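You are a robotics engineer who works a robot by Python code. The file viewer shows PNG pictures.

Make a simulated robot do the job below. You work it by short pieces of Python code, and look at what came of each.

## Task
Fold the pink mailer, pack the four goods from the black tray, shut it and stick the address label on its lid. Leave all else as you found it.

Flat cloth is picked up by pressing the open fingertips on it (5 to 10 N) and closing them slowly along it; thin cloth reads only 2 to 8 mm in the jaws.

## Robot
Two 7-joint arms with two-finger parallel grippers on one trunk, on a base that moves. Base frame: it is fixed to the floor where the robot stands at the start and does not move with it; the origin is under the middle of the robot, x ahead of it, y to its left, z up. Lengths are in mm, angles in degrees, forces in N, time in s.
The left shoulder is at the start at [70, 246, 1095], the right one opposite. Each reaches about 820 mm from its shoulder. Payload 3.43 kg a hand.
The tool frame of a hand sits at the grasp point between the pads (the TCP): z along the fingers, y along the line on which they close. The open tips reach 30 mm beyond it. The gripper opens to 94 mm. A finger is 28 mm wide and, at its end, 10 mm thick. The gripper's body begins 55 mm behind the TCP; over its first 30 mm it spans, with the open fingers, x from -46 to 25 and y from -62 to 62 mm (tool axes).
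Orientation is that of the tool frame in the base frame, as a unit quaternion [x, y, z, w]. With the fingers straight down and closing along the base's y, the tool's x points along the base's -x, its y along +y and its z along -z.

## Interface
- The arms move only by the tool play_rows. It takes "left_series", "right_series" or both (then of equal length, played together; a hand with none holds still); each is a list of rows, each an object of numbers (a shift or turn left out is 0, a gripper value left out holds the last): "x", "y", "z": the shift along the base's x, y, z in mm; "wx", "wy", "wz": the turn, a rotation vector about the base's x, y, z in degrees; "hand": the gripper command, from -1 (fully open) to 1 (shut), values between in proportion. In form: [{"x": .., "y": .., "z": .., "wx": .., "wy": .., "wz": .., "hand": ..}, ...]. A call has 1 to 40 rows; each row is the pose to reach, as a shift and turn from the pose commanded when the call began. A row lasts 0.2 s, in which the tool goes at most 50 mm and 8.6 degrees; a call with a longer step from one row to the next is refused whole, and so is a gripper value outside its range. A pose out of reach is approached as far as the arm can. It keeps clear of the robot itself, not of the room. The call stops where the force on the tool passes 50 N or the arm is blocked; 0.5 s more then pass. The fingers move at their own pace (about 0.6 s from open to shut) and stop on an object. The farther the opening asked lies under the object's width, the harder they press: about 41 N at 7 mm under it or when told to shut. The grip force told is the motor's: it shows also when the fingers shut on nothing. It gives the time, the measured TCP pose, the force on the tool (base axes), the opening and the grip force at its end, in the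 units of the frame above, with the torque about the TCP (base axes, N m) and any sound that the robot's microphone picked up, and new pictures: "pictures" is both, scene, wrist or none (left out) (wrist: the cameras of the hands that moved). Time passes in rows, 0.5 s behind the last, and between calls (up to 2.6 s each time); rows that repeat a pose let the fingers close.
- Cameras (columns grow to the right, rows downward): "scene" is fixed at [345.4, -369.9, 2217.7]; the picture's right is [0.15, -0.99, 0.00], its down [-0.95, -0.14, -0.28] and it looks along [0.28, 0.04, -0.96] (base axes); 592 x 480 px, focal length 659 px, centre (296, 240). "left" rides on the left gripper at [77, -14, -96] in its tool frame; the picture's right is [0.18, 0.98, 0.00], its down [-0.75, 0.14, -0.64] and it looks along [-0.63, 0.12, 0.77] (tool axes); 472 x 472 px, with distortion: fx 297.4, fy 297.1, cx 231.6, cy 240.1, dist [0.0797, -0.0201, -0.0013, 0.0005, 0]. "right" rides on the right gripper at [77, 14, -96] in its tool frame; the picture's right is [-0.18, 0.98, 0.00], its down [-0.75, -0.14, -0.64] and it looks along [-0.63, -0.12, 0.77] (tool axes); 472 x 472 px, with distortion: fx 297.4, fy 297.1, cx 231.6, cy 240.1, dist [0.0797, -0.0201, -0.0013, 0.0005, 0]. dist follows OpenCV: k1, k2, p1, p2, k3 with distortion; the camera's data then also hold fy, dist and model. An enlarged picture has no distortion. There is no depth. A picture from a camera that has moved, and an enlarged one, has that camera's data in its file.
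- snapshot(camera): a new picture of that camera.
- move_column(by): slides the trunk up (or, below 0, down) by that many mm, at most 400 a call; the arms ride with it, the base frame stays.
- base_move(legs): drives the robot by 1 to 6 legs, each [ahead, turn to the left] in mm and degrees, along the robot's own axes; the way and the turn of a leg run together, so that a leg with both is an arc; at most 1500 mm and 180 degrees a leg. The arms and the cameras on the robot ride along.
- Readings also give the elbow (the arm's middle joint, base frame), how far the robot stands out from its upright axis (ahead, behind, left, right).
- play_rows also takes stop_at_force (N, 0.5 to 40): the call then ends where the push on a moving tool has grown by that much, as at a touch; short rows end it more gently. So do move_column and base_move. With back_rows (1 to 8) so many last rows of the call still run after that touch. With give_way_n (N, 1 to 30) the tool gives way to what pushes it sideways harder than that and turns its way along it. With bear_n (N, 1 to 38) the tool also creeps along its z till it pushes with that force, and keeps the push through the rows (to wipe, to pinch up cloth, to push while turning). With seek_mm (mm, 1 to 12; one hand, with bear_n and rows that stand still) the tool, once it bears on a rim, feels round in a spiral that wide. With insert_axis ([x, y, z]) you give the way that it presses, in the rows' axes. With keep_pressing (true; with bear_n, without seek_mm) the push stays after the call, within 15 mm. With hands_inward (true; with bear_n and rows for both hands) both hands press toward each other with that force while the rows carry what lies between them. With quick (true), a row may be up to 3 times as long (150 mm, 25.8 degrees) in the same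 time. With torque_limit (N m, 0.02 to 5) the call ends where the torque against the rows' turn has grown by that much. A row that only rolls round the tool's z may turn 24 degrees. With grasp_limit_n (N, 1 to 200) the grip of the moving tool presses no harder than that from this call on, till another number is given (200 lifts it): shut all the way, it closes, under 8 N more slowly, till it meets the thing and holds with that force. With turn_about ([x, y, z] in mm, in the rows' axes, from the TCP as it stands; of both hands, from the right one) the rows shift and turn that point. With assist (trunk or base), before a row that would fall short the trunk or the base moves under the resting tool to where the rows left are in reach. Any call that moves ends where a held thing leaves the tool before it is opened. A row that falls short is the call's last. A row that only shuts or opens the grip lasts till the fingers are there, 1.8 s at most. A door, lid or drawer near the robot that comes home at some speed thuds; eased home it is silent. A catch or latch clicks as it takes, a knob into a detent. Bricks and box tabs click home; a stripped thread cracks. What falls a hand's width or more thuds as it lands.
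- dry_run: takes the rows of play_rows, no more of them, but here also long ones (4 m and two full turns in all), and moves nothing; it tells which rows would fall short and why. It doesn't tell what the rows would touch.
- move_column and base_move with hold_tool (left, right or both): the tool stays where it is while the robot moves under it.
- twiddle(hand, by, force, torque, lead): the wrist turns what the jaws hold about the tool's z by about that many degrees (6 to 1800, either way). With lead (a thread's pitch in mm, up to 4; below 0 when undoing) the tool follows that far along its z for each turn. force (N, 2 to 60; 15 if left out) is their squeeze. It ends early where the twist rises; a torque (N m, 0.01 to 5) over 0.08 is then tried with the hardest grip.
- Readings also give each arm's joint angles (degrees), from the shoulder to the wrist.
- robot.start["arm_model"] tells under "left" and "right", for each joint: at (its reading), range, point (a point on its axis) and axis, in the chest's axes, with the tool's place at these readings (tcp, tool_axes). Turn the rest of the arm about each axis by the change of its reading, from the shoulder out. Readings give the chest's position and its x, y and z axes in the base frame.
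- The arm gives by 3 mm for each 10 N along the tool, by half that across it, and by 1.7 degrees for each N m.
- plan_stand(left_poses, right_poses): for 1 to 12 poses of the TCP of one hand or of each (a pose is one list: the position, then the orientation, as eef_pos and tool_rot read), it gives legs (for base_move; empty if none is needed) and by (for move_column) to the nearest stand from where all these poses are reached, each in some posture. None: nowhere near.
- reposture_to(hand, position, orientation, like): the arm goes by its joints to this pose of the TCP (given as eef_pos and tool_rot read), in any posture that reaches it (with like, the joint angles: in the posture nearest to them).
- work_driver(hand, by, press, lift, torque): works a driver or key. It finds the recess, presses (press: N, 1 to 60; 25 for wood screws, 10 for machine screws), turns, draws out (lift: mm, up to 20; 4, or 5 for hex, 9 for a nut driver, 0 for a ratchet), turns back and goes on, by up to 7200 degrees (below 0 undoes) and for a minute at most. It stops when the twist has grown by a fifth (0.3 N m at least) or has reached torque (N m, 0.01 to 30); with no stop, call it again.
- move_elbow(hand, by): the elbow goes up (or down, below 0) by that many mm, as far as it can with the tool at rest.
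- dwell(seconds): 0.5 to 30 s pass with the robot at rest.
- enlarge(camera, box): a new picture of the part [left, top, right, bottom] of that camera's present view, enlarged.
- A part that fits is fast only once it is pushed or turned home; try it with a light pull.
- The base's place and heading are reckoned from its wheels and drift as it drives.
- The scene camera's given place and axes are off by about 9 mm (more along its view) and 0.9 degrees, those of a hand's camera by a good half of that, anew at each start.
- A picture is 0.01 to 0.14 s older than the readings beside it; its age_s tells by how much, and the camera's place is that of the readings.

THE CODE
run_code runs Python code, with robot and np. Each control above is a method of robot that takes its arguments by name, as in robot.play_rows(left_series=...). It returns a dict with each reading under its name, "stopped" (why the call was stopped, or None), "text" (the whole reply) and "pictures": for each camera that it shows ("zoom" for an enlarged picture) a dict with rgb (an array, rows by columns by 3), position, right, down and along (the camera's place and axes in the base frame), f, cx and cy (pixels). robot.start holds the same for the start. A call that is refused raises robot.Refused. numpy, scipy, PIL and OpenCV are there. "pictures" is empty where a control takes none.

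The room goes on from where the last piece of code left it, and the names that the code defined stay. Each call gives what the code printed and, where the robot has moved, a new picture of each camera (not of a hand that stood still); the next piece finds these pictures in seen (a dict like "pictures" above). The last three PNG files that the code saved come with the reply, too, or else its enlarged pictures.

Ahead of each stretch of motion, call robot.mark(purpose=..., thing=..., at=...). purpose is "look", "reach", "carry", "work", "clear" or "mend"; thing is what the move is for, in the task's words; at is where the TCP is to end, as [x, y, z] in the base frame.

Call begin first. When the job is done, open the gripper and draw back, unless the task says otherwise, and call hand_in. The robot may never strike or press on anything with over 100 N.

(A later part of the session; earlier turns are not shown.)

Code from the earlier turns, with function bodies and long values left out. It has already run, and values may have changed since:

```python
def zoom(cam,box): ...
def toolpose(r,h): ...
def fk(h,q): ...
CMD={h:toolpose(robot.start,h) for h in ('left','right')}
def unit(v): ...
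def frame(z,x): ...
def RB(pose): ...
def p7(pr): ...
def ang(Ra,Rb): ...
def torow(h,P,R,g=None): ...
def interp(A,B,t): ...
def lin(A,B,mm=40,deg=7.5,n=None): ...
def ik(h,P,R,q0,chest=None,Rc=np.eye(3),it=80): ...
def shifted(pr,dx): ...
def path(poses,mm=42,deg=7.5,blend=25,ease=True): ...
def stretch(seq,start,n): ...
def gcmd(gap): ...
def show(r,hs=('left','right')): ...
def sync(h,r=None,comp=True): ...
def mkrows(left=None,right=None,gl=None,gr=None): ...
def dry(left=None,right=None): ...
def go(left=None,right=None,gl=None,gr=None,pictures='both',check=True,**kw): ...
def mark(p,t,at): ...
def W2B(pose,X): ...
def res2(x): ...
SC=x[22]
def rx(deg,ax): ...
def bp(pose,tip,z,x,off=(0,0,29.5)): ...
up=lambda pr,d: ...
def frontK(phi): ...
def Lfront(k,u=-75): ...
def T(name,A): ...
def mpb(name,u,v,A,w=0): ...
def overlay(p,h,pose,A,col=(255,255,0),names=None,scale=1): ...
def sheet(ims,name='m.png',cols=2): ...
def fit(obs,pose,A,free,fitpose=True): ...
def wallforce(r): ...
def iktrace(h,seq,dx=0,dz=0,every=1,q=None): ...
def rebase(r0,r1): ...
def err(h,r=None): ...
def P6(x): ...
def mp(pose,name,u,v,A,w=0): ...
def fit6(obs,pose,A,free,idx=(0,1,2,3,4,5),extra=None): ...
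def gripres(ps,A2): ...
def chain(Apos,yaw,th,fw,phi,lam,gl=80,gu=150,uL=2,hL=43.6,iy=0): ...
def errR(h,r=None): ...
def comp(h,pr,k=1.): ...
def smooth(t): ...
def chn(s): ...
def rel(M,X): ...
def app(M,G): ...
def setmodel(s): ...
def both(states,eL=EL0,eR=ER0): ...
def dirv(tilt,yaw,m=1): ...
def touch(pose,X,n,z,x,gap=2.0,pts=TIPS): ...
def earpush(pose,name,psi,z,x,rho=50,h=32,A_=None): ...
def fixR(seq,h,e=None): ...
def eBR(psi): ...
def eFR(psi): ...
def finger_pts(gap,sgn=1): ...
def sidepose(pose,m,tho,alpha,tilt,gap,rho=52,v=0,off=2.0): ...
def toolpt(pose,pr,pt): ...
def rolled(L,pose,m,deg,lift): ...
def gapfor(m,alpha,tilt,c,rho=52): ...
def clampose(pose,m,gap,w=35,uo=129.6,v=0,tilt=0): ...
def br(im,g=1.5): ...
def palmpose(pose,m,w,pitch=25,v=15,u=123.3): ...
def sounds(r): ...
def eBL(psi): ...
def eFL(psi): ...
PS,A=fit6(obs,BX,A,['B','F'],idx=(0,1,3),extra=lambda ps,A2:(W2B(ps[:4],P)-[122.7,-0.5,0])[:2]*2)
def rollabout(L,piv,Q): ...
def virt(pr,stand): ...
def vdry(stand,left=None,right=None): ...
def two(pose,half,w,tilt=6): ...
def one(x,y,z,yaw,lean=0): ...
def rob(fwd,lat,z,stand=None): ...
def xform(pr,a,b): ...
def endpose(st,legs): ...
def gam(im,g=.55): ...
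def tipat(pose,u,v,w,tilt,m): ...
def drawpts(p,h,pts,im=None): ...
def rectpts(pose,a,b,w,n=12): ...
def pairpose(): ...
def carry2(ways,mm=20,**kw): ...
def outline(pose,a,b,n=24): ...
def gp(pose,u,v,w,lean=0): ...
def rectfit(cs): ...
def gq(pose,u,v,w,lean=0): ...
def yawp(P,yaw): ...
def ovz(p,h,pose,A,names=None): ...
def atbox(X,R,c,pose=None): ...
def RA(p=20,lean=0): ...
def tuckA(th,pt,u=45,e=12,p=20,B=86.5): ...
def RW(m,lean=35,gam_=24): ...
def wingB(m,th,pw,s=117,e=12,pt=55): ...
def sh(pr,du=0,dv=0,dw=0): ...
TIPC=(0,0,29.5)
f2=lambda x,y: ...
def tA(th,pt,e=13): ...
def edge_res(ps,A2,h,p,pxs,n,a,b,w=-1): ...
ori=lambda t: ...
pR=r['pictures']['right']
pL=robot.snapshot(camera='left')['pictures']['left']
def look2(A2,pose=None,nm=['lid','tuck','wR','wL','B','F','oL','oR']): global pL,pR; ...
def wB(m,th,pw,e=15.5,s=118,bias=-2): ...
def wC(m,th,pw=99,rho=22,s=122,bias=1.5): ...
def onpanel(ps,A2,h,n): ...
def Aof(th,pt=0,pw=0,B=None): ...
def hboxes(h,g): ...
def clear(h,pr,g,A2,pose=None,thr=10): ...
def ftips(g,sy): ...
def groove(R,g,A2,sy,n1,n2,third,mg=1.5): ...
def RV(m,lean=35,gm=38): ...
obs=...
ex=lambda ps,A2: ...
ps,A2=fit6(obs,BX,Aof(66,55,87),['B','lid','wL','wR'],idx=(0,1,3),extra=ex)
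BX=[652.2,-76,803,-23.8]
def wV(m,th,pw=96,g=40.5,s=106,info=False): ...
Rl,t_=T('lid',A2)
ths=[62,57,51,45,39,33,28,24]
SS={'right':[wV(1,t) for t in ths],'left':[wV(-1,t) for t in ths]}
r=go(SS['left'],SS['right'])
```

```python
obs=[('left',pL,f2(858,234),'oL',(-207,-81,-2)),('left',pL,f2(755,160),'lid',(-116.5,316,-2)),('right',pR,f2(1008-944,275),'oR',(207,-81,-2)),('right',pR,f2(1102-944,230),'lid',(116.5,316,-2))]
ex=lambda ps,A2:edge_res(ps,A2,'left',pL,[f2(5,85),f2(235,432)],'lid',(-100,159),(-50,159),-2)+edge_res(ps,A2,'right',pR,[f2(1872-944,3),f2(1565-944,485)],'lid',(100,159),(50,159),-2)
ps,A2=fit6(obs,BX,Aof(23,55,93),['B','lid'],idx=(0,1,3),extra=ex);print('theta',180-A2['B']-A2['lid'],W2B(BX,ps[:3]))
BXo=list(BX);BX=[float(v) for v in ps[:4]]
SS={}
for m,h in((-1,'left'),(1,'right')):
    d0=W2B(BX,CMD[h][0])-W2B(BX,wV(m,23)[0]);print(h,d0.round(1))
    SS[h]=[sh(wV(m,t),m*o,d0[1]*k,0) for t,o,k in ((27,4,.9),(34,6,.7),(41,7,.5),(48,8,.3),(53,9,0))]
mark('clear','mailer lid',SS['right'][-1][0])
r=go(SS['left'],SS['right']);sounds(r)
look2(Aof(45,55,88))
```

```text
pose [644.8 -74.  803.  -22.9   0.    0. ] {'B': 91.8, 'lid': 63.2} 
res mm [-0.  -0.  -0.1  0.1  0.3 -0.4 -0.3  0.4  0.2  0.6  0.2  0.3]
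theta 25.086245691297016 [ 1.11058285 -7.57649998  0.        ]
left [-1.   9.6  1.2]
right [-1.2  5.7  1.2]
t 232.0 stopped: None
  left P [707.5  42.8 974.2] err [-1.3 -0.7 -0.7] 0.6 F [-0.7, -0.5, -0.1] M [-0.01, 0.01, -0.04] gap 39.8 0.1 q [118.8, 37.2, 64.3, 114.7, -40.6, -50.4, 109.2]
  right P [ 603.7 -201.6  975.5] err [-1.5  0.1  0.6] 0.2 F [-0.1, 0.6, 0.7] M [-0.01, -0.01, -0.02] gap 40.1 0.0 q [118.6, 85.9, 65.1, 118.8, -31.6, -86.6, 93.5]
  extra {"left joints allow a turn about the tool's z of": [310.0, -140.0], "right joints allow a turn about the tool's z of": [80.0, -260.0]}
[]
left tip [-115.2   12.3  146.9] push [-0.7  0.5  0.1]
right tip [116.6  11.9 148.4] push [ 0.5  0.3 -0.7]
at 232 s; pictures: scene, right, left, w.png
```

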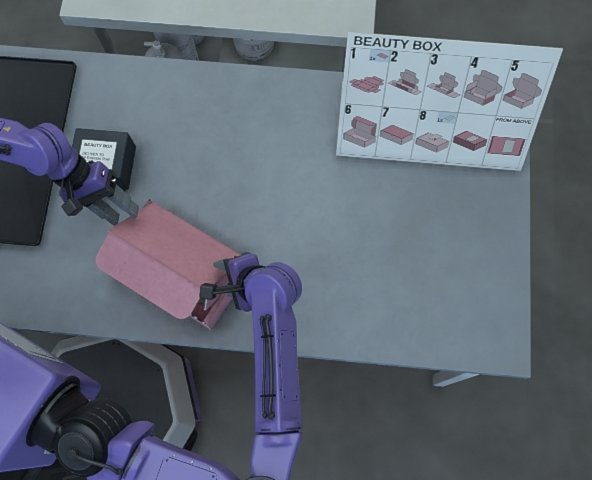

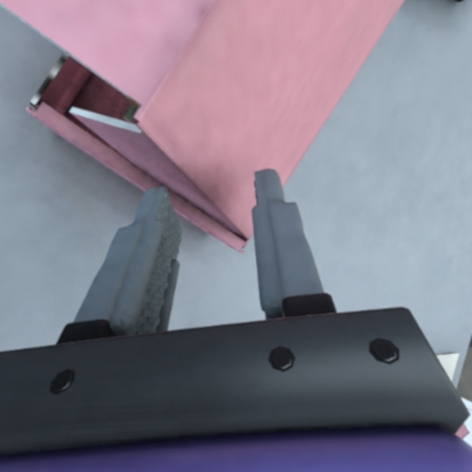

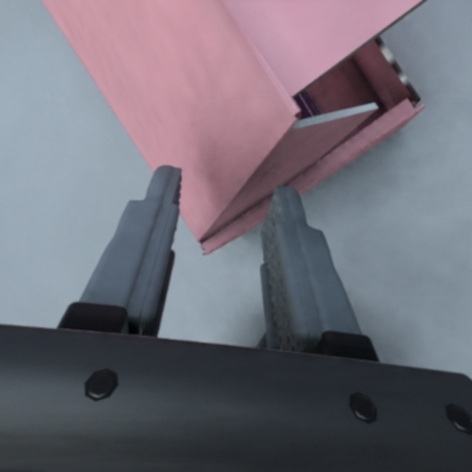

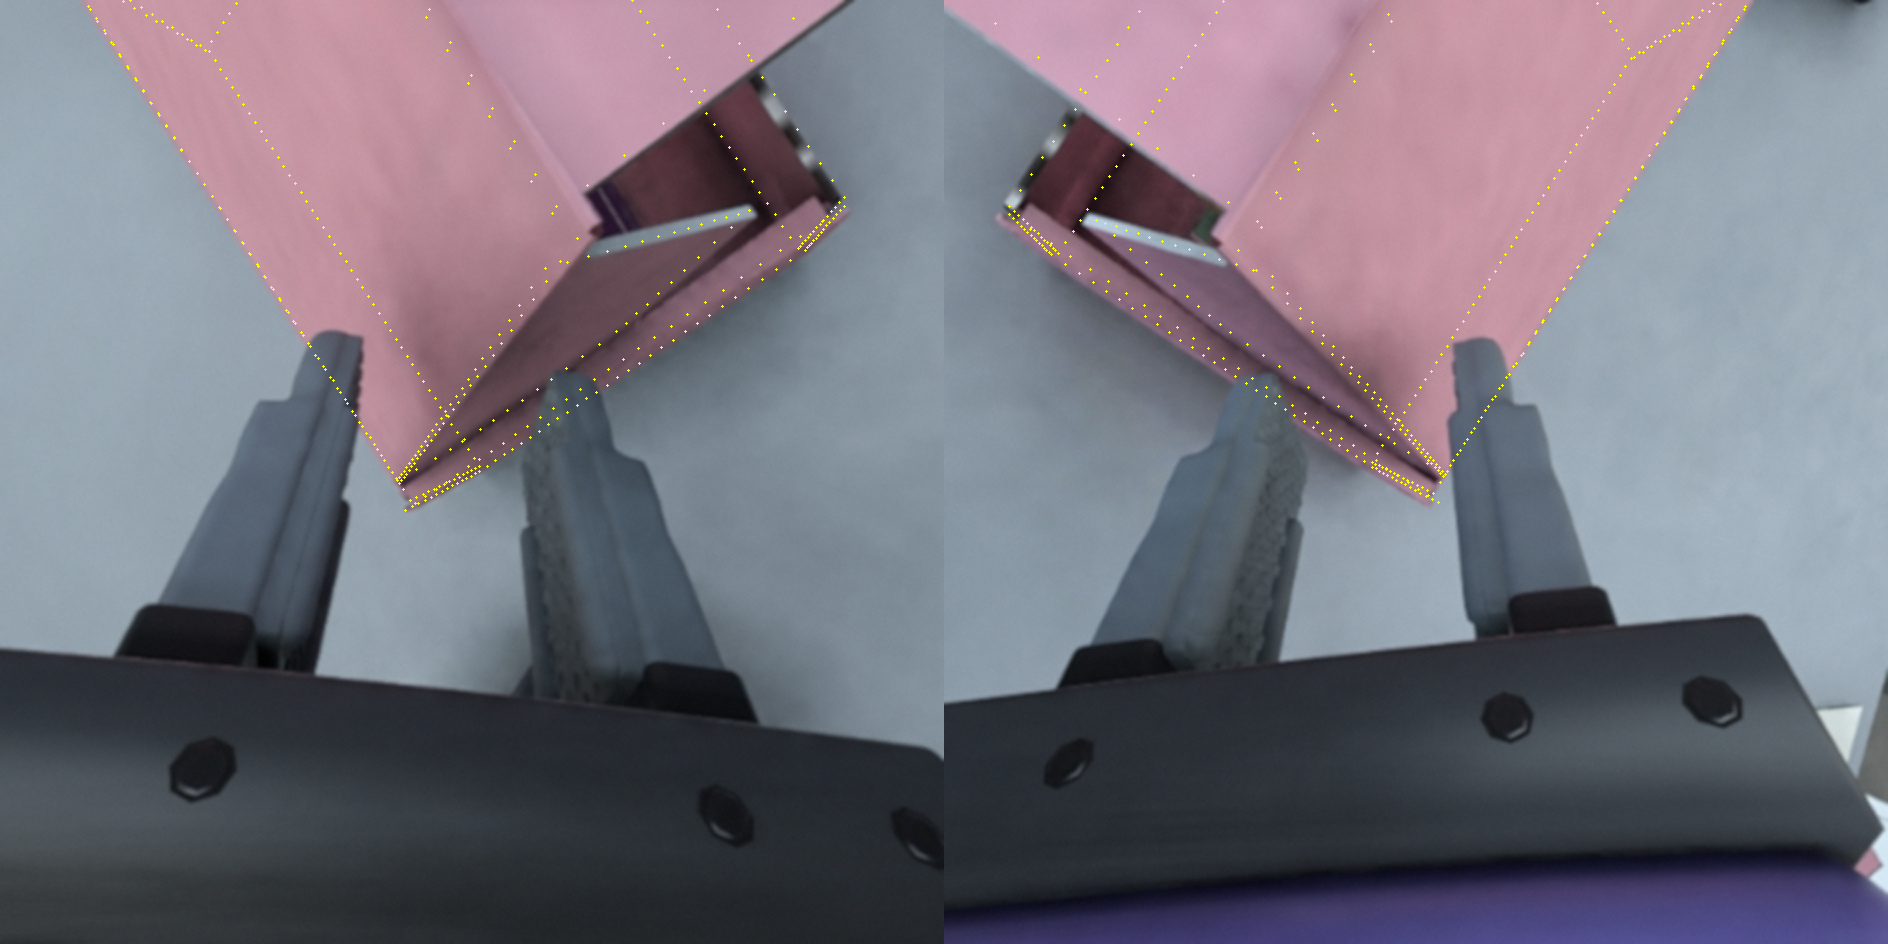

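```python
obs=[('left',pL,f2(600,222),'lid',(-116.5,316,-2)),('left',pL,f2(755,211),'wL',(-186,284.5,-1)),('left',pL,f2(850,210),'oL',(-207,-81,-2)),('left',pL,f2(408,510),'oL',(-207,81,-2)),
('right',pR,f2(1213-944,238),'lid',(116.5,316,-2)),('right',pR,f2(1085-944,219),'wR',(186,284.5,-1)),('right',pR,f2(997-944,217),'oR',(207,-81,-2)),('right',pR,f2(1432-944,505),'oR',(207,81,-2))]
ex=lambda ps,A2:edge_res(ps,A2,'left',pL,[f2(90,5),f2(300,335)],'lid',(-100,159),(-50,159),-2)+edge_res(ps,A2,'right',pR,[f2(1750-944,3),f2(1520-944,360)],'lid',(100,159),(50,159),-2)+edge_res(ps,A2,'left',pL,[f2(765,92),f2(825,182)],'F',(-100,-159),(-50,-159))+edge_res(ps,A2,'right',pR,[f2(1068-944,122),f2(1015-944,195)],'F',(100,-159),(50,-159))
ps,A2=fit6(obs,BX,Aof(43.5,55,88),['B','lid','wL','wR','F'],idx=(0,1,3),extra=ex);th0=180-A2['B']-A2['lid'];print('theta',th0,W2B(BX,ps[:3]))
BX=[float(v) for v in ps[:4]];A['F']=float(A2['F'])
def RC(beta=35,al=41):
    a,b=np.radians(al),np.radians(beta);yc=np.array([0,np.cos(a),np.sin(a)]);z=np.cos(b)*np.array([0,np.sin(a),-np.cos(a)])+np.sin(b)*np.array([1.,0,0])
    x=np.cross(yc,z);x=x if x[0]>0 else -x;return frame(z,x)
def tV(th,pt,g=38,u=-15,B=91,info=False,al=41):
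    A2=Aof(th,pt,88,B=B);R=RC(al=al);sy=1 if R[1,1]>0 else -1
    pr,cs=groove(R,g,A2,sy,'lid','tuck',lambda c1,c2:(np.array([1.,0,0]),u-c2[0]),mg=.7)
    if info:
        Rl,t=T('lid',A2);Rt,tt=T('tuck',A2);print(th,pt,'a',(316*SC-(Rl.T@(cs[0]-t))[1]).round(1),'rho',((Rt.T@(cs[1]-tt))[1]-316*SC).round(1),'tucktip',mpb('tuck',0,388,A2,-2)[1:].round(1),'tip',toolpt(BX,pr,TIPC).round(0),clear('left',pr,g,A2))
    return pr
for th_ in (43,36,30,27,24,20,16):tV(th_,107,info=True)
print('front wall top inner',mpb('F',50,-159,A,0).round(1))
Rk=RA(22);back=atbox(mpb('B',-10,80.5+66/SC,Aof(43,55,88,B=91),-2)+[0,1.5,0],Rk,(13.5,0,29.5))
print(toolpt(BX,back,TIPC).round(1),clear('right',back,90,Aof(44,55,88),thr=25))
dry([tV(43,107),tV(30,107),tV(18,107)],[back]*3)
```

```text
pose [643.6 -74.  803.  -23.1   0.    0. ] {'B': 91.5, 'lid': 45.5, 'wL': 88.3, 'wR': 88.4, 'F': 90.1} 
res mm [-0.4  0.2  0.5 -0.3  0.1 -0.1 -0.   0.6 -0.2 -0.2 -0.5 -0.3  0.1 -0.
 -0.5  0.4 -1.5 -0.2  0.4 -0.   0.1  0.2 -0.1  0.5]
theta 43.0371761746451 [ 0.54739249 -1.13332061  0.        ]
43 107 a 10.7 rho 37.4 tucktip [-67.2 118.5] tip [ -4. -44. 167.] [('f-', 'lid', 0.7), ('s-', 'lid', 9.2), ('f+', 'tuck', 0.8), ('f-', 'tuck', 2.1), ('s-', 'tuck', 9.2)]
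36 107 a 17.1 rho 36.5 tucktip [-71.2 100.5] tip [ -4. -51. 152.] [('f-', 'lid', 1.1), ('s-', 'lid', 7.2), ('f+', 'tuck', 0.8), ('f-', 'tuck', 4.6), ('s-', 'tuck', 7.2)]
30 107 a 21.0 rho 35.3 tucktip [-72.9  84.8] tip [ -4. -56. 138.] [('f-', 'lid', 0.9), ('s-', 'lid', 8.1), ('f+', 'tuck', 0.5), ('f-', 'tuck', 7.5), ('s-', 'tuck', 8.1)]
27 107 a 22.7 rho 34.6 tucktip [-73.2  76.9] tip [ -4. -58. 131.] [('f-', 'lid', 1.0), ('s-', 'lid', 9.2), ('f+', 'tuck', 0.7), ('f-', 'tuck', 9.1), ('s-', 'tuck', 9.3)]
24 107 a 24.3 rho 33.7 tucktip [-73.  69.] tip [ -4. -60. 124.] [('f-', 'lid', 0.9), ('f+', 'tuck', 1.0)]
20 107 a 26.3 rho 32.5 tucktip [-72.1  58.5] tip [ -4. -62. 115.] [('f-', 'lid', 1.2), ('f+', 'tuck', 0.5)]
16 107 a 28.1 rho 31.0 tucktip [-70.5  48. ] tip [ -4. -63. 106.] [('f+', 'F', 3.8), ('f-', 'lid', 0.9), ('f+', 'tuck', 1.0)]
front wall top inner [ 49.3 -78.2  76.4]
[-9.9 93.2 60. ] [('f+', 'B', 1.8), ('f-', 'B', 1.8), ('s+', 'B', 19.0), ('s-', 'B', 19.0), ('f+', 'lid', 5.9), ('f-', 'lid', 5.9), ('s+', 'lid', 19.0), ('s-', 'lid', 19.0)]
dry: every row is in reach
at 232 s; pictures: scene
```

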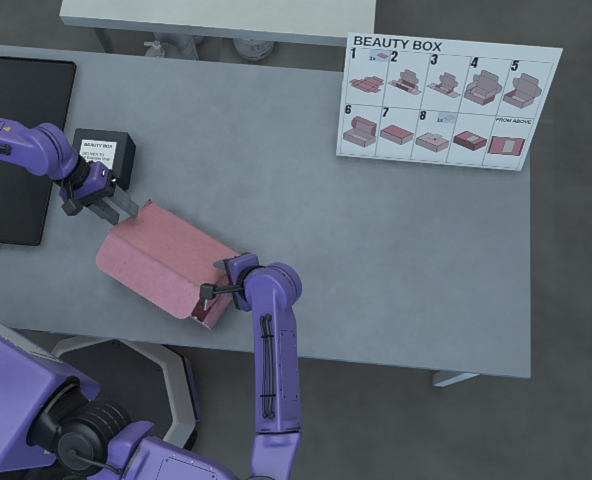

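```python
def tP(th,pt,g=38,u=-15,B=91,rho=35):
    A2=Aof(th,pt,88,B=B);R=RC();sy=1 if R[1,1]>0 else -1;Rt,tt=T('tuck',A2);nn=Rt[:,2]
    ci,co=[np.array([-13.5,-sy*(g/2+y),29.5]) for y in(0,10)]
    c,rr=(ci,rho) if (R@ci)@nn>=(R@co)@nn else (co,rho+10)
    return atbox(mpb('tuck',u/SC,316+rr/SC,A2,-2.7),R,c)
for pt in (55,65,75,84,95,105,112):
    p_=tP(43,pt);print(pt,toolpt(BX,p_,TIPC).round(0),clear('left',p_,38,Aof(43,pt,88,B=91)))
for th_ in (38,33,28,23,18):
    p_=tP(th_,112);print(th_,toolpt(BX,p_,TIPC).round(0),clear('left',p_,38,Aof(th_,112,88,B=91)),mpb('tuck',0,388,Aof(th_,112,88,B=91),-2)[1:].round(1))
An=Aof(43,55,88,B=91.5)
Lc=sh(tP(43,55),0,0,8);s0=CMD['left'];oL=lambda t:RB(BX).T@interp(s0,Lc,t)[1]
pl=path([s0,atbox((-122,0,190),oL(.2),TIPC),atbox((-70,-50,222),oL(.75),TIPC),sh(Lc,-12,0,14),Lc],mm=28,blend=24)
back=atbox(mpb('B',-15,80.5+66/SC,Aof(43,55,88,B=91.5),-2)+[0,.5,0],Rk,(13.5,0,29.5))
r0_=CMD['right'];oR=lambda t:RB(BX).T@interp(r0_,back,t)[1]
pr_=path([r0_,atbox((112,60,158),oR(.3),TIPC),atbox((30,108,118),oR(.9),TIPC),sh(back,0,12,16),back],mm=30,blend=24)
n=max(len(pl),len(pr_));pl=stretch(pl,s0,n);pr_=stretch(pr_,r0_,n);gR=[40]*3+[60,80]+[90]*(n-5)
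for a_,b_,g_ in zip(pl,pr_,gR):print(toolpt(BX,a_,TIPC).round(0),min([c[2] for c in clear('left',a_,38,An,thr=40)]+[40]),toolpt(BX,b_,TIPC).round(0),min([c[2] for c in clear('right',b_,g_,An,thr=40)]+[40]))
dry(pl,pr_)
```

```text
55 [ -4. -63. 199.] [('f+', 'tuck', 0.5)]
65 [ -4. -61. 191.] [('f+', 'tuck', 0.5)]
75 [ -4. -57. 184.] [('f-', 'lid', 8.3), ('f+', 'tuck', 0.5), ('f-', 'tuck', 8.3)]
84 [ -4. -53. 178.] [('f-', 'lid', 2.4), ('f+', 'tuck', 0.4), ('f-', 'tuck', 2.3)]
95 [ -4. -49. 174.] [('f-', 'lid', 1.9), ('f+', 'tuck', 0.5), ('f-', 'tuck', 2.3)]
105 [ -4. -44. 170.] [('f-', 'lid', 2.7), ('f+', 'tuck', 0.5), ('f-', 'tuck', 3.7)]
112 [ -4. -40. 168.] [('f-', 'lid', 3.8), ('s-', 'lid', 9.0), ('f+', 'tuck', 0.5), ('f-', 'tuck', 5.3), ('s-', 'tuck', 9.0)]
38 [ -4. -46. 157.] [('f-', 'lid', 3.3), ('s-', 'lid', 8.2), ('f+', 'tuck', 0.5), ('f-', 'tuck', 6.7), ('s-', 'tuck', 8.2)] [-64.5 103.7]
33 [ -4. -51. 145.] [('f-', 'lid', 2.5), ('s-', 'lid', 8.7), ('f+', 'tuck', 0.5), ('f-', 'tuck', 8.4), ('s-', 'tuck', 8.7)] [-66.3  91.1]
28 [ -4. -55. 133.] [('f-', 'lid', 1.5), ('s-', 'lid', 9.5), ('f+', 'tuck', 0.5)] [-67.   78.5]
23 [ -4. -57. 120.] [('f-', 'lid', 0.3), ('f+', 'tuck', 0.5)] [-66.7  65.9]
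18 [ -4. -59. 107.] [('f+', 'F', 5.9), ('f-', 'lid', -1.2), ('f+', 'tuck', 0.6)] [-65.2  53.3]
[-118.   10.  159.] 6.6 [115.  27. 150.] 6.3
[-119.    2.  179.] 6.8 [112.  48. 155.] 19.7
[-111.   -9.  194.] 1.6 [102.  64. 153.] 27.0
[-99. -22. 204.] 2.0 [ 83.  76. 144.] 26.1
[-86. -34. 212.] 9.1 [ 64.  87. 134.] 28.4
[-70. -46. 218.] 17.0 [ 45.  99. 125.] 34.5
[-51. -54. 221.] 21.0 [ 23. 106. 111.] 34.5
[-30. -59. 220.] 20.4 [  3. 105.  92.] 22.9
[-11. -63. 214.] 15.4 [-14.  99.  70.] 7.7
[ -4. -63. 207.] 8.2 [-15.  92.  60.] 0.6
dry: every row is in reach
at 232 s; pictures: scene
```

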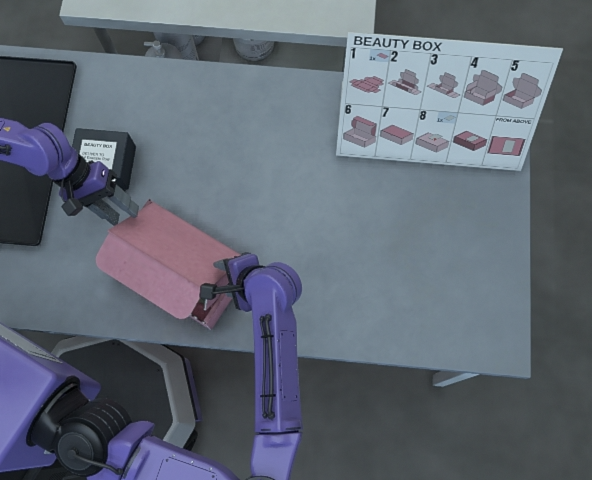

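```python
def tQ(th,pt): return tP(th,pt,g=40,rho=36.5)
Lc=sh(tQ(43,55),0,0,6)
pl=path([s0,atbox((-128,4,208),oL(.2),TIPC),atbox((-70,-50,226),oL(.75),TIPC),sh(Lc,-10,0,14),Lc],mm=30,blend=24)
n=len(pl);pr2=stretch(pr_,r0_,n) if n!=len(pr_) else list(pr_);gR=[40]*3+[60,80]+[90]*(n-5)
print(n,[min([c[2] for c in clear('left',a_,40,An,thr=40)]+[40]) for a_ in pl])
bend=[tQ(43,62),tQ(43,76),tQ(42.5,90),tQ(41.5,101),tQ(39,108),tQ(35,110)]
mark('work','mailer lid tuck flap',bend[-1][0])
r=go(pl+bend,pr2+[back]*len(bend),gr=[gcmd(g_) for g_ in gR]);sounds(r)
look2(Aof(35,108,88,B=91));zs=zoom('scene',[90,180,260,345])
```

```text
9 [8.6, 18.1, 18.4, 13.1, 18.4, 23.1, 21.9, 15.3, 6.2]
t 234.0 stopped: None
  left P [ 623.4   28.  1047.6] err [32.  57.  77.1] 11.7 F [0.4, -0.2, 1.1] M [-0.04, -0.01, 0.02] gap 39.8 0.1 q [170.4, 13.2, 44.7, 137.3, -69.6, -0.7, 170.9]
  right P [ 732.8 -148.8  945.4] err [-11.  -48.   55.1] 6.7 F [0.3, -0.2, -0.5] M [0.01, 0.0, 0.02] gap 90.1 0.1 q [109.5, 33.4, 63.7, 78.9, -17.2, -110.7, 80.7]
  extra {'left hand out of reach, approached as far as the arm can': 'row 6 (row 6: joint 1, 7 at its end (1 is at the shoulder); short by 7.0 mm and 2.0 degrees)', "left joints allow a turn about the tool's z of": [360.0, -30.0], "right joints allow a turn about the tool's z of": [140.0, -300.0]}
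[]
left tip [-67.9 -46.9 224.4] push [-0.  -0.4 -1.1]
right tip [ 30.9 101.1 114.9] push [-0.1 -0.4  0.5]
at 234 s; pictures: scene, right, left, w.png
```

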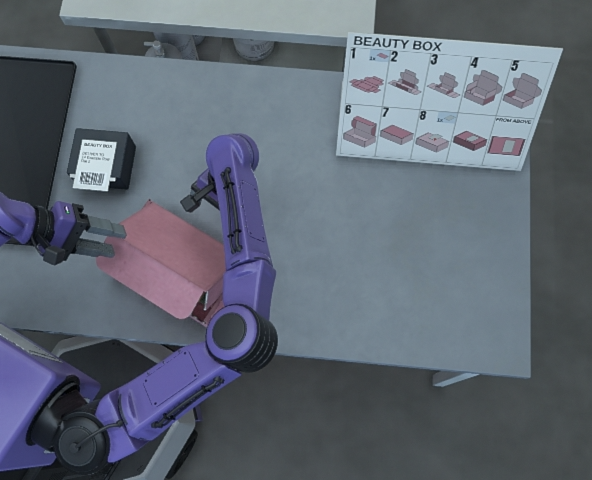

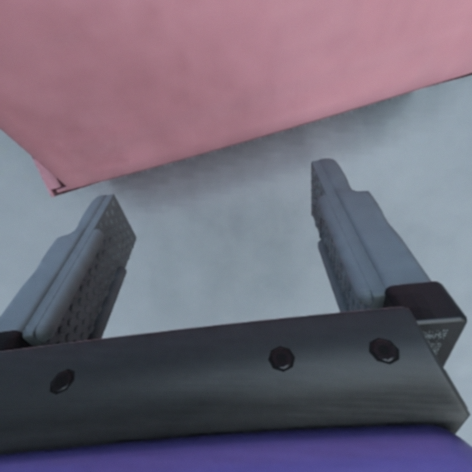

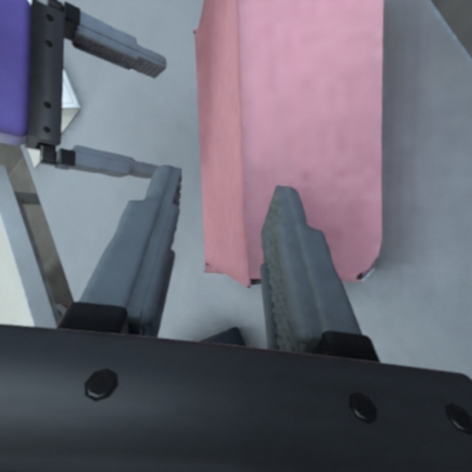

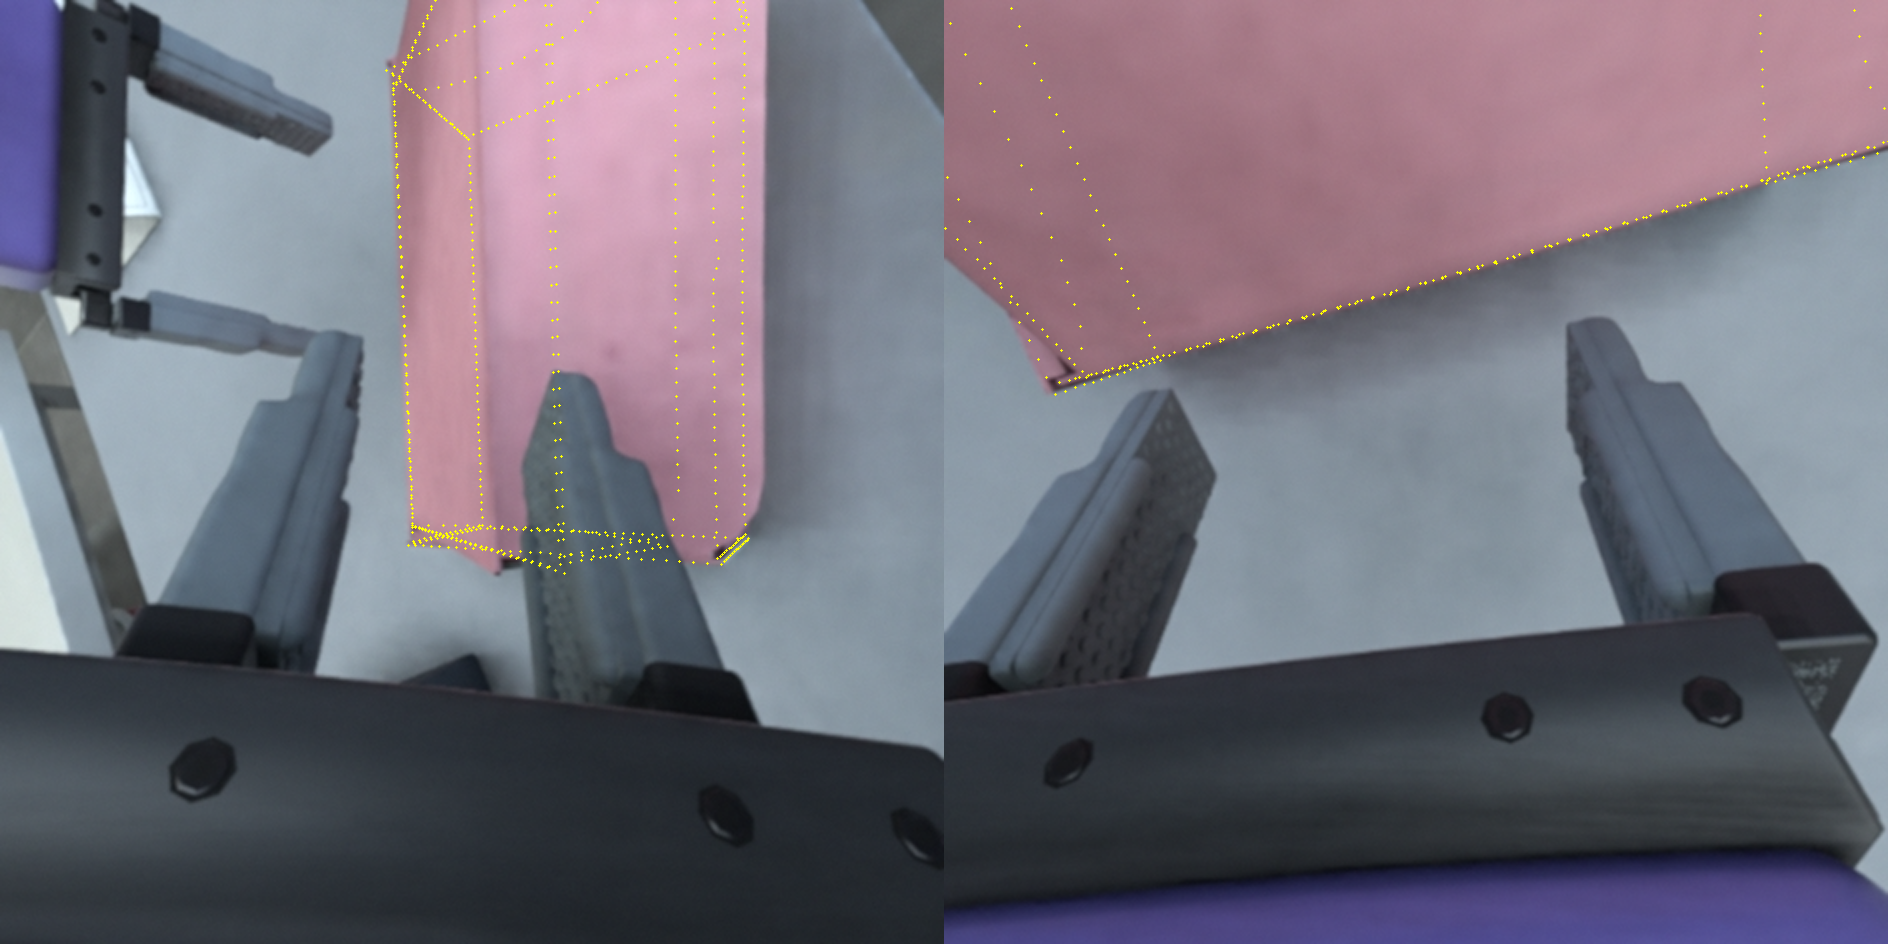

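```python
sync('left',comp=False);sync('right',comp=False)
print(r['text'][-600:])
am=robot.start['arm_model']['left'];print(am if not isinstance(am,dict) else {k:(v if k!='joints' else [j['range'] for j in v]) for k,v in am.items()})
print(r['left_elbow'],r['chest position'])
```

```text
ight_force: [0.3, -0.2, -0.5]
right_moment: [0.01, 0.0, 0.02]
right_finger_gap: 90.1
right_finger_force: 0.1
right_joint angles: [109.5, 33.4, 63.7, 78.9, -17.2, -110.7, 80.7]
right_elbow: [467.5, -268.0, 1175.9]
left joints allow a turn about the tool's z of: [360.0, -30.0]
right joints allow a turn about the tool's z of: [140.0, -300.0]
trunk travel left (down, up): [-684.0, 156.0]
robot x, y, heading: [309.8, 199.5, -21.3]
stands out: [646.0, 272.0, 369.0, 462.0]
chest position: [311.0, 201.4, 1103.1]
chest axes: [[0.9321, -0.3622, -0.0001], [0.3622, 0.9321, 0.0001], [0.0001, -0.0001, 1.0]]
{'at': [147.7, 9.78, 25.4, 74.0, 7.54, -95.72, 50.35], 'range': [[-66.0, 170.0], [-23.0, 147.0], [-147.0, 147.0], [2.0, 144.0], [-164.0, 164.0], [-164.0, 164.0], [-172.0, 172.0]], 'point': [[69.9, 177.1, 0.1], [69.9, 246.4, 0.1], [115.6, 261.1, 72.4], [246.1, 283.0, 228.8], [352.7, 252.8, 237.2], [561.1, 171.0, 197.4], [561.1, 171.0, 142.4]], 'axis': [[0.0, -1.0, 0.0001], [-0.8453, 0.0, 0.5343], [-0.5265, -0.1699, -0.833], [0.2807, 0.8901, -0.359], [-0.9165, 0.3596, 0.1751], [-0.667, -0.5525, 0.4999], [-0.0003, -0.0001, 1.0]], 'slides': [False, False, False, False, False, False, False], 'tcp': [561.2, 171.1, 7.4], 'tool_axes': [[-1.0, 0.0001, -0.0003], [0.0001, 1.0, 0.0001], [0.0003, 0.0001, -1.0]]}
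[544.5, 423.5, 1382.5] [311.0, 201.4, 1103.1]
at 234 s; pictures: none, as the robot has not moved
```

```python
def tP(th,pt,g=40,u=-15,B=91,rho=36.5,beta=35,al=41):
    A2=Aof(th,pt,88,B=B);R=RC(beta,al);sy=1 if R[1,1]>0 else -1;Rt,tt=T('tuck',A2);nn=Rt[:,2]
    ci,co=[np.array([-13.5,-sy*(g/2+y),29.5]) for y in(0,10)]
    c,rr=(ci,rho) if (R@ci)@nn>=(R@co)@nn else (co,rho+10)
    return atbox(mpb('tuck',u/SC,316+rr/SC,A2,-2.7),R,c)
q0=np.array(r['left_joint angles']);ch=np.array(r['chest position']);Rc=np.array(r['chest axes']).T
def elbow(h,q): return ch+Rc@fk(h,q)[2][3]
print(elbow('left',q0))
for beta,al,u in [(35,41,-15),(20,41,-15),(10,41,0),(20,33,0),(50,41,-15)]:
    seq=lin(CMD['left'],tP(43,55,beta=beta,al=al,u=u),15,3)+[tP(43,85,beta=beta,al=al,u=u),tP(40,110,beta=beta,al=al,u=u),tP(30,110,beta=beta,al=al,u=u),tP(18,110,beta=beta,al=al,u=u)]
    print('---',beta,al,u);iktrace('left',seq,every=4);dry(seq)
q=q0.copy()
for k in range(6):
    q[0]-=8;q[2]+=5;q,e=ik('left',*CMD['left'],q,ch,Rc);print(q.round(0),elbow('left',q).round(0),round(e,1))
```

```text
[ 545.87563376  423.57397071 1382.31975563]
--- 35 41 -15
left 0 [ 614.   18. 1042.] [168.   7.  46. 137. -36.   4. 142.] 38.0
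left 1 [ 606.    7. 1037.] [168.   4.  49. 137.  -2.   8. 111.] 36.2
left 2 [ 597.   -3. 1031.] [168.   4.  53. 137.  29.  13.  80.] 11.5
left 4 [ 579.  -24. 1021.] [168.  -2.  58. 135.  35.  23.  76.] 0.0
left 8 [582. -25. 928.] [148. -10.  54. 133.  13.  43.  78.] 0.0
dry: left hand would fall short: row 1, 2, 3, 4, 5, 6, 7, 8, 9 (row 1: joint 1, 7 at its end (1 is at the shoulder); short by 13.0 mm and 2.0 degrees; another posture of the arm reaches the last pose; with assist the robot looks for a place from which the rows are in reach)
--- 20 41 -15
left 0 [ 617.   21. 1044.] [168.   7.  46. 137. -54.   1. 162.] 41.9
left 1 [ 611.   13. 1041.] [168.   3.  48. 137. -35.   2. 150.] 63.1
left 2 [ 605.    6. 1038.] [168.  -1.  50. 136. -20.   2. 141.] 83.2
left 3 [ 599.   -2. 1034.] [168.  -5.  53. 135. -14.   0. 142.] 105.2
left 4 [ 593.   -9. 1031.] [168.  -8.  56. 134. -23.  -2. 158.] 124.8
left 5 [ 587.  -17. 1028.] [168. -11.  59. 132. -30.  -4. 170.] 135.6
left 6 [ 581.  -24. 1024.] [168. -13.  61. 131. -25.  -7. 170.] 148.6
left 7 [ 575.  -31. 1021.] [168. -15.  64. 129. -21. -10. 170.] 160.5
left 8 [584. -35. 999.] [168. -19.  63. 128. -20.  -6. 170.] 167.1
left 9 [593. -39. 983.] [168. -21.  61. 127. -19.  -3. 170.] 153.0
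left 10 [584. -35. 959.] [168. -21.  62. 127. -13.   0. 166.] 146.4
left 11 [579. -33. 928.] [165. -21.  61. 126.  53.  32.  67.] 12.4
dry: left hand would fall short: row 1, 2, 3, 4, 5, 6, 7, 8, 9, 10, 11, 12 (row 1: joint 1, 7 at its end (1 is at the shoulder); short by 8.0 mm and 2.0 degrees; another posture of the arm reaches the last pose; with assist the robot looks for a place from which the rows are in reach)
--- 10 41 0
left 0 [ 618.   21. 1045.] [168.   8.  46. 137. -62.  -0. 170.] 36.5
left 1 [ 613.   14. 1043.] [168.   4.  48. 136. -56.  -0. 170.] 57.2
left 2 [ 608.    7. 1040.] [168.  -0.  50. 135. -50.  -2. 170.] 74.0
left 3 [ 6.030e+02 -1.000e+00  1.038e+03] [168.  -3.  53. 134. -44.  -4. 170.] 88.5
left 4 [ 598.   -8. 1035.] [168.  -6.  55. 132. -39.  -6. 170.] 101.5
left 5 [ 593.  -15. 1033.] [168.  -9.  57. 130. -34.  -9. 170.] 113.3
left 6 [ 588.  -22. 1030.] [168. -11.  60. 129. -30. -12. 170.] 124.3
left 7 [ 583.  -29. 1028.] [168. -14.  62. 127. -26. -15. 170.] 134.5
left 8 [ 578.  -36. 1025.] [168. -16.  64. 124. -23. -18. 170.] 143.9
left 9 [ 573.  -43. 1023.] [168. -18.  65. 122. -20. -22. 170.] 152.7
left 10 [ 568.  -51. 1020.] [168. -20.  67. 120. -17. -25. 170.] 161.1
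left 11 [577. -54. 999.] [168. -21.  64. 118. -17. -21. 170.] 138.6
left 12 [585. -58. 982.] [168. -21.  61. 116. -16. -17. 170.] 115.0
left 13 [576. -54. 958.] [168. -21.  62. 117. -14. -14. 170.] 120.1
left 14 [571. -52. 927.] [168. -21.  62. 117. -11. -10. 170.] 128.6
dry: left hand would fall short: row 1, 2, 3, 4, 5, 6, 7, 8, 9, 10, 11, 12, 13, 14, 15 (row 1: joint 1, 7 at its end (1 is at the shoulder); short by 6.0 mm and 2.0 degrees; another posture of the arm reaches the last pose; with assist the robot looks for a place from which the rows are in reach)
--- 20 33 0
left 0 [ 617.   19. 1044.] [168.   9.  47. 136. -62.  -1. 170.] 26.8
left 1 [ 611.    9. 1041.] [168.   4.  49. 135. -56.  -2. 170.] 39.3
left 2 [ 605.   -0. 1037.] [168.   1.  51. 133. -50.  -3. 170.] 48.9
left 3 [ 599.  -10. 1034.] [168.  -3.  53. 131. -44.  -5. 170.] 57.1
left 4 [ 593.  -19. 1031.] [168.  -6.  55. 129. -38.  -8. 170.] 64.5
left 5 [ 587.  -29. 1027.] [168.  -9.  56. 126. -33. -10. 170.] 71.6
left 6 [ 581.  -38. 1024.] [168. -12.  58. 124. -28. -13. 170.] 78.6
left 7 [ 575.  -48. 1020.] [168. -15.  60. 121. -23. -16. 170.] 85.5
left 8 [ 583.  -51. 1000.] [168. -19.  58. 121. -23. -12. 170.] 83.8
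left 9 [592. -55. 983.] [168. -21.  56. 120. -24.  -9. 170.] 69.2
left 10 [583. -51. 959.] [168. -21.  57. 121. -22.  -4. 170.] 65.0
left 11 [578. -49. 929.] [168. -21.  56. 121.  -6.   1. 155.] 72.2
dry: left hand would fall short: row 2, 3, 4, 5, 6, 7, 8, 9, 10, 11, 12 (row 2: joint 1, 7 at its end (1 is at the shoulder); short by 13.0 mm and 3.0 degrees; another posture of the arm reaches the last pose; with assist the robot looks for a place from which the rows are in reach)
--- 50 41 -15
left 0 [ 617.   21. 1043.] [168.  10.  45. 138. -42.   6. 143.] 21.9
left 1 [ 610.   13. 1038.] [168.   9.  46. 138. -25.  10. 125.] 9.5
left 4 [ 590.   -9. 1023.] [166.   3.  48. 139. -24.  27. 120.] 0.0
left 8 [592. -21. 956.] [154.  -9.  44. 137. -29.  46. 112.] 0.0
left 9 [587. -18. 926.] [150. -14.  43. 136. -30.  53. 109.] 0.0
dry: left hand would fall short: row 1, 2, 3 (row 1: joint 1, 7 at its end (1 is at the shoulder); short by 9.0 mm and 2.0 degrees; another posture of the arm reaches the last pose; with assist the robot looks for a place from which the rows are in reach)
[168.  15.  46. 137. -69.  -3. 170.] [ 559.  426. 1378.] 8.9
[168.  15.  46. 137. -69.  -3. 170.] [ 559.  426. 1378.] 8.9
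[168.  15.  46. 137. -69.  -3. 170.] [ 559.  426. 1378.] 8.9
[168.  15.  46. 137. -69.  -3. 170.] [ 559.  426. 1378.] 8.9
[168.  15.  46. 137. -69.  -3. 170.] [ 559.  426. 1378.] 8.9
[168.  15.  46. 137. -69.  -3. 170.] [ 559.  426. 1378.] 8.9
at 234 s; pictures: scene
```

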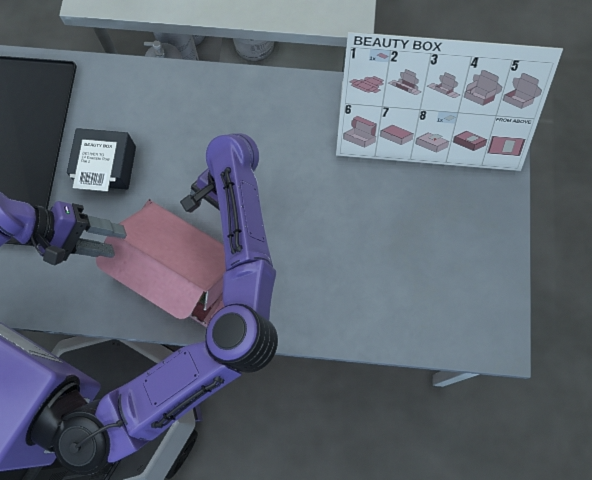

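```python
def RC2(lean=33,pitch=8,al=41):
    z=unit([np.tan(np.radians(lean)),np.tan(np.radians(pitch)),-1]);a=np.radians(al);pj=np.array([0,np.cos(a),np.sin(a)])
    y=pj+np.array([-(pj@z)/z[0],0,0]);k=np.linalg.norm(y);y/=k;x=np.cross(y,z);x=x if x[1]<0 else -x
    return frame(z,x),k
def tP(th,pt,u=-25,B=91,rho=36.5,gp_=40,**kw):
    A2=Aof(th,pt,88,B=B);R,k=RC2(**kw);g=gp_*k;sy=1 if R[1,1]>0 else -1;Rt,tt=T('tuck',A2);nn=Rt[:,2]
    pts=ftips(g,-sy);ref=np.array([-13.5,-sy*g/2,29.5])       # corner that leads once the tuck is steep
    Rs,_=T('tuck',Aof(th,100,88,B=B));sup=(pts@R.T)@nn;c=pts[sup.argmax()]
    return c,g,R,Rt,tt,A2
for kw in [dict(lean=33,pitch=0),dict(lean=33,pitch=8),dict(lean=25,pitch=8),dict(lean=25,pitch=14)]:
    R,k=RC2(**kw);print(kw,'g',round(40*k,1),'\n',R.round(2).T,[tP(43,p_,**kw)[0].round(0).tolist() for p_ in (55,65,75,85,95,110)])
    seq=lin(CMD['left'],atbox((-20,-63,205),R,TIPC),15,3)+[atbox(t_,R,TIPC) for t_ in [(-20,-53,178),(-20,-42,162),(-20,-55,133),(-20,-59,107)]]
    iktrace('left',seq,every=4);dry(seq)
```

```text
{'lean': 33, 'pitch': 0} g 56.9 
 [[ 0.45 -0.85  0.29]
 [-0.71 -0.53 -0.46]
 [ 0.54  0.   -0.84]] [[-14.0, 38.0, 30.0], [-14.0, 38.0, 30.0], [-14.0, 38.0, 30.0], [-14.0, 28.0, 30.0], [-14.0, 28.0, 30.0], [-14.0, 28.0, 30.0]]
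left 0 [ 622.   25. 1046.] [163.  19.  49. 136. -70.  -9. 169.] 0.1
left 4 [ 614.   11. 1042.] [145.  26.  60. 130. -59. -27. 151.] 0.0
left 8 [ 607.   -3. 1037.] [134.  26.  68. 124. -49. -38. 136.] 0.0
left 12 [ 600.  -16. 1033.] [127.  22.  73. 116. -41. -49. 125.] 0.0
left 16 [603. -18. 935.] [121.  17.  63. 118. -57. -35. 125.] 0.0
dry: every row is in reach
{'lean': 33, 'pitch': 8} g 52.4 
 [[ 0.54 -0.81  0.24]
 [-0.65 -0.58 -0.5 ]
 [ 0.54  0.12 -0.83]] [[-14.0, 36.0, 30.0], [-14.0, 36.0, 30.0], [-14.0, 36.0, 30.0], [-14.0, 26.0, 30.0], [-14.0, 26.0, 30.0], [-14.0, 26.0, 30.0]]
left 0 [ 621.   24. 1046.] [164.  18.  49. 136. -70.  -9. 169.] 0.1
left 4 [ 611.    9. 1041.] [148.  23.  59. 130. -61. -25. 154.] 0.0
left 8 [ 601.   -7. 1035.] [138.  22.  67. 124. -52. -36. 141.] 0.0
left 12 [616. -23. 990.] [130.  18.  64. 119. -55. -36. 134.] 0.0
left 14 [600. -16. 935.] [132.  11.  57. 122. -69. -23. 142.] 0.1
dry: every row is in reach
{'lean': 25, 'pitch': 8} g 61.9 
 [[ 0.49 -0.86  0.11]
 [-0.76 -0.49 -0.42]
 [ 0.42  0.13 -0.9 ]] [[-14.0, 41.0, 30.0], [-14.0, 41.0, 30.0], [-14.0, 41.0, 30.0], [-14.0, 31.0, 30.0], [-14.0, 31.0, 30.0], [-14.0, 31.0, 30.0]]
left 0 [ 621.   24. 1047.] [164.  18.  49. 136. -69. -10. 169.] 0.1
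left 4 [ 612.   10. 1043.] [149.  23.  60. 130. -59. -28. 154.] 0.0
left 8 [ 604.   -4. 1039.] [141.  20.  67. 123. -50. -41. 141.] 0.0
left 12 [ 595.  -18. 1035.] [136.  15.  71. 116. -43. -52. 132.] 0.0
left 16 [599. -20. 937.] [131.   8.  60. 119. -61. -36. 136.] 0.0
dry: every row is in reach
{'lean': 25, 'pitch': 14} g 56.7 
 [[ 0.57 -0.82  0.06]
 [-0.71 -0.53 -0.46]
 [ 0.41  0.22 -0.88]] [[-14.0, 38.0, 30.0], [-14.0, 38.0, 30.0], [-14.0, 38.0, 30.0], [-14.0, 28.0, 30.0], [-14.0, 28.0, 30.0], [-14.0, 28.0, 30.0]]
left 0 [ 621.   24. 1046.] [165.  17.  49. 136. -69.  -9. 170.] 0.1
left 4 [ 610.    9. 1042.] [152.  20.  59. 130. -60. -26. 157.] 0.0
left 8 [ 600.   -6. 1037.] [146.  17.  65. 124. -52. -38. 147.] 0.0
left 12 [ 601.  -21. 1007.] [141.  11.  65. 119. -53. -42. 141.] 0.0
left 15 [596. -19. 936.] [140.   3.  57. 122. -68. -27. 150.] 0.1
dry: every row is in reach
at 234 s; pictures: scene
```

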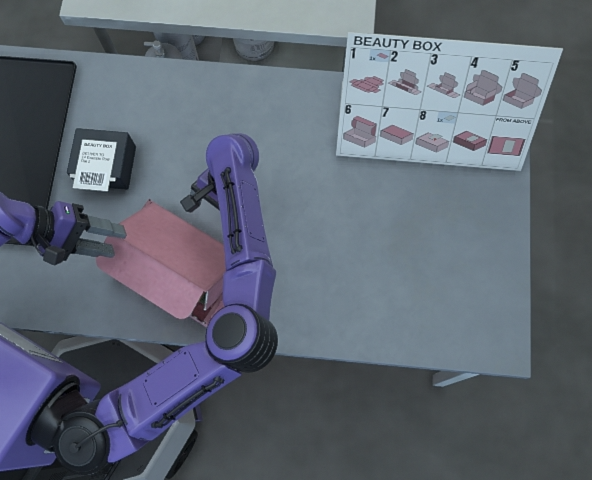

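```python
Rt2,k=RC2(lean=28,pitch=6)
def tQ(th,pt,g,u=-35,B=91,rho=36.5):
    A2=Aof(th,pt,88,B=B);R=Rt2;sy=1 if R[1,1]>0 else -1;Rt,tt=T('tuck',A2);nn=Rt[:,2]
    ci,co=[np.array([-13.5,-sy*(g/2+y),29.5]) for y in(0,10)];dd=np.linalg.norm((R@(co-ci))[1:])
    c,rr,uu=(ci,rho,u) if (R@ci)@nn>=(R@co)@nn else (co,rho+dd,u+(R@(co-ci))[0])
    return atbox(mpb('tuck',uu/SC,316+rr/SC,A2,-2.7),R,c)
for g in (68,72):
  print('g',g)
  for th_,pt in [(43,55),(43,70),(43,85),(42,100),(39,108),(34,110),(28,110),(23,110),(18,110)]:
    p_=tQ(th_,pt,g);print(th_,pt,toolpt(BX,p_,TIPC).round(0),clear('left',p_,g,Aof(th_,pt,88,B=91),thr=8))
```

```text
g 68
43 55 [ -3. -67. 196.] [('f+', 'tuck', 1.0)]
43 70 [ -3. -64. 186.] [('f+', 'tuck', 0.8)]
43 85 [ -3. -58. 176.] [('f-', 'lid', 7.2), ('f+', 'tuck', 0.6), ('f-', 'tuck', 7.2)]
42 100 [ -3. -52. 167.] [('f-', 'lid', 2.0), ('f+', 'tuck', 0.7), ('f-', 'tuck', 1.9)]
39 108 [ -3. -51. 158.] [('f-', 'lid', -0.2), ('f+', 'tuck', 0.6), ('f-', 'tuck', -0.2)]
34 110 [ -3. -55. 145.] [('f-', 'lid', -0.1), ('f+', 'tuck', 0.6), ('f-', 'tuck', -0.1)]
28 110 [ -3. -60. 130.] [('f-', 'lid', 0.9), ('f+', 'tuck', 0.5), ('f-', 'tuck', 3.4), ('s+', 'tuck', 6.3)]
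23 110 [ -3. -62. 118.] [('f-', 'lid', 1.1), ('s+', 'lid', 6.0), ('f+', 'tuck', 0.4), ('f-', 'tuck', 6.5), ('s+', 'tuck', 4.2)]
18 110 [ -3. -64. 105.] [('f+', 'F', 6.6), ('f-', 'lid', 1.1), ('s+', 'lid', 2.8), ('f+', 'tuck', 0.4), ('s+', 'tuck', 2.1)]
g 72
43 55 [ -2. -66. 197.] [('f+', 'tuck', 1.0)]
43 70 [ -2. -63. 186.] [('f+', 'tuck', 0.8)]
43 85 [ -2. -57. 177.] [('f+', 'tuck', 0.6)]
42 100 [ -2. -51. 168.] [('f-', 'lid', 4.1), ('f+', 'tuck', 0.7), ('f-', 'tuck', 4.1)]
39 108 [ -2. -50. 159.] [('f-', 'lid', 2.0), ('f+', 'tuck', 0.6), ('f-', 'tuck', 1.9)]
34 110 [ -2. -54. 146.] [('f-', 'lid', 2.4), ('f+', 'tuck', 0.6), ('f-', 'tuck', 2.3)]
28 110 [ -2. -59. 131.] [('f-', 'lid', 3.2), ('f+', 'tuck', 0.5), ('f-', 'tuck', 5.6), ('s+', 'tuck', 6.3)]
23 110 [ -2. -61. 119.] [('f-', 'lid', 3.4), ('s+', 'lid', 6.0), ('f+', 'tuck', 0.4), ('s+', 'tuck', 4.2)]
18 110 [ -2. -63. 106.] [('f+', 'F', 6.6), ('f-', 'lid', 3.4), ('s+', 'lid', 2.8), ('f+', 'tuck', 0.4), ('s+', 'tuck', 2.1)]
at 234 s; pictures: none, as the robot has not moved
```

```python
_go=go
def go(*a,**k):
    r=_go(*a,**k)
    if any('out of reach' in key for key in r):
        print('SHORT');sync('left',comp=False);sync('right',comp=False)
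    return r
G=70;s0=CMD['left'];r0_=CMD['right']
Lc=sh(tQ(43,55,G),0,0,6)
pl=path([s0,sh(Lc,-14,2,17),Lc],mm=24,deg=6,blend=20);n=len(pl)
back=atbox(mpb('B',-20,80.5+66/SC,Aof(43,55,88,B=91.5),-2)+[0,.5,0],Rk,(13.5,0,29.5))
pr_=stretch(path([r0_,sh(back,0,12,16),back],mm=30,blend=20),r0_,n)
gL=[48,58]+[G]*(n-2)
for a_,b_,g_ in zip(pl,pr_,gL):print(toolpt(BX,a_,TIPC).round(0),min([c[2] for c in clear('left',a_,g_,An,thr=40)]+[40]),toolpt(BX,b_,TIPC).round(0),min([c[2] for c in clear('right',b_,90,An,thr=40)]+[40]))
bend=[tQ(*k_,G) for k_ in [(43,62),(43,76),(42.5,90),(41.5,101),(39,108),(35,110)]]
mark('work','mailer lid tuck flap',bend[-1][0])
r=go(pl+bend,pr_+[back]*len(bend),gl=[gcmd(g_) for g_ in gL]);sounds(r)
look2(Aof(35,108,88,B=91))
```

```text
[-63. -48. 224.] 21.4 [ 25. 101. 110.] 29.7
[-55. -51. 223.] 19.8 [ 19. 102. 106.] 27.4
[-47. -54. 222.] 18.1 [  9. 102.  98.] 23.1
[-39. -57. 222.] 19.1 [ -2. 103.  90.] 18.9
[-31. -60. 221.] 20.2 [-10. 101.  80.] 11.4
[-23. -62. 220.] 21.4 [-19.  99.  70.] 7.4
[ -9. -65. 211.] 13.9 [-19.  95.  65.] 3.7
[ -3. -66. 203.] 6.3 [-20.  92.  60.] 0.6
t 237.3 stopped: None
  left P [596.  -35.5 977.7] err [-2.3  1.3  0.6] 0.4 F [-6.5, 3.0, 4.8] M [-0.05, 0.21, 0.02] gap 69.9 1.2 q [130.1, 11.4, 65.6, 115.3, -51.4, -40.3, 131.2]
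  right P [747.7 -97.6 892.6] err [ 2.  -1.4  2.3] 0.4 F [3.1, -1.7, 0.2] M [-0.03, -0.1, -0.02] gap 90.1 0.1 q [103.5, 23.0, 63.1, 74.7, -21.5, -107.0, 79.7]
  extra {"left joints allow a turn about the tool's z of": [330.0, -120.0], "right joints allow a turn about the tool's z of": [140.0, -290.0]}
[]
left tip [ -2.8 -56.3 148.8] push [ 0.2  7.2 -4.8]
right tip [-19.3  94.1  62.2] push [-0.3 -3.5 -0.2]
at 237 s; pictures: scene, right, left, w.png
```

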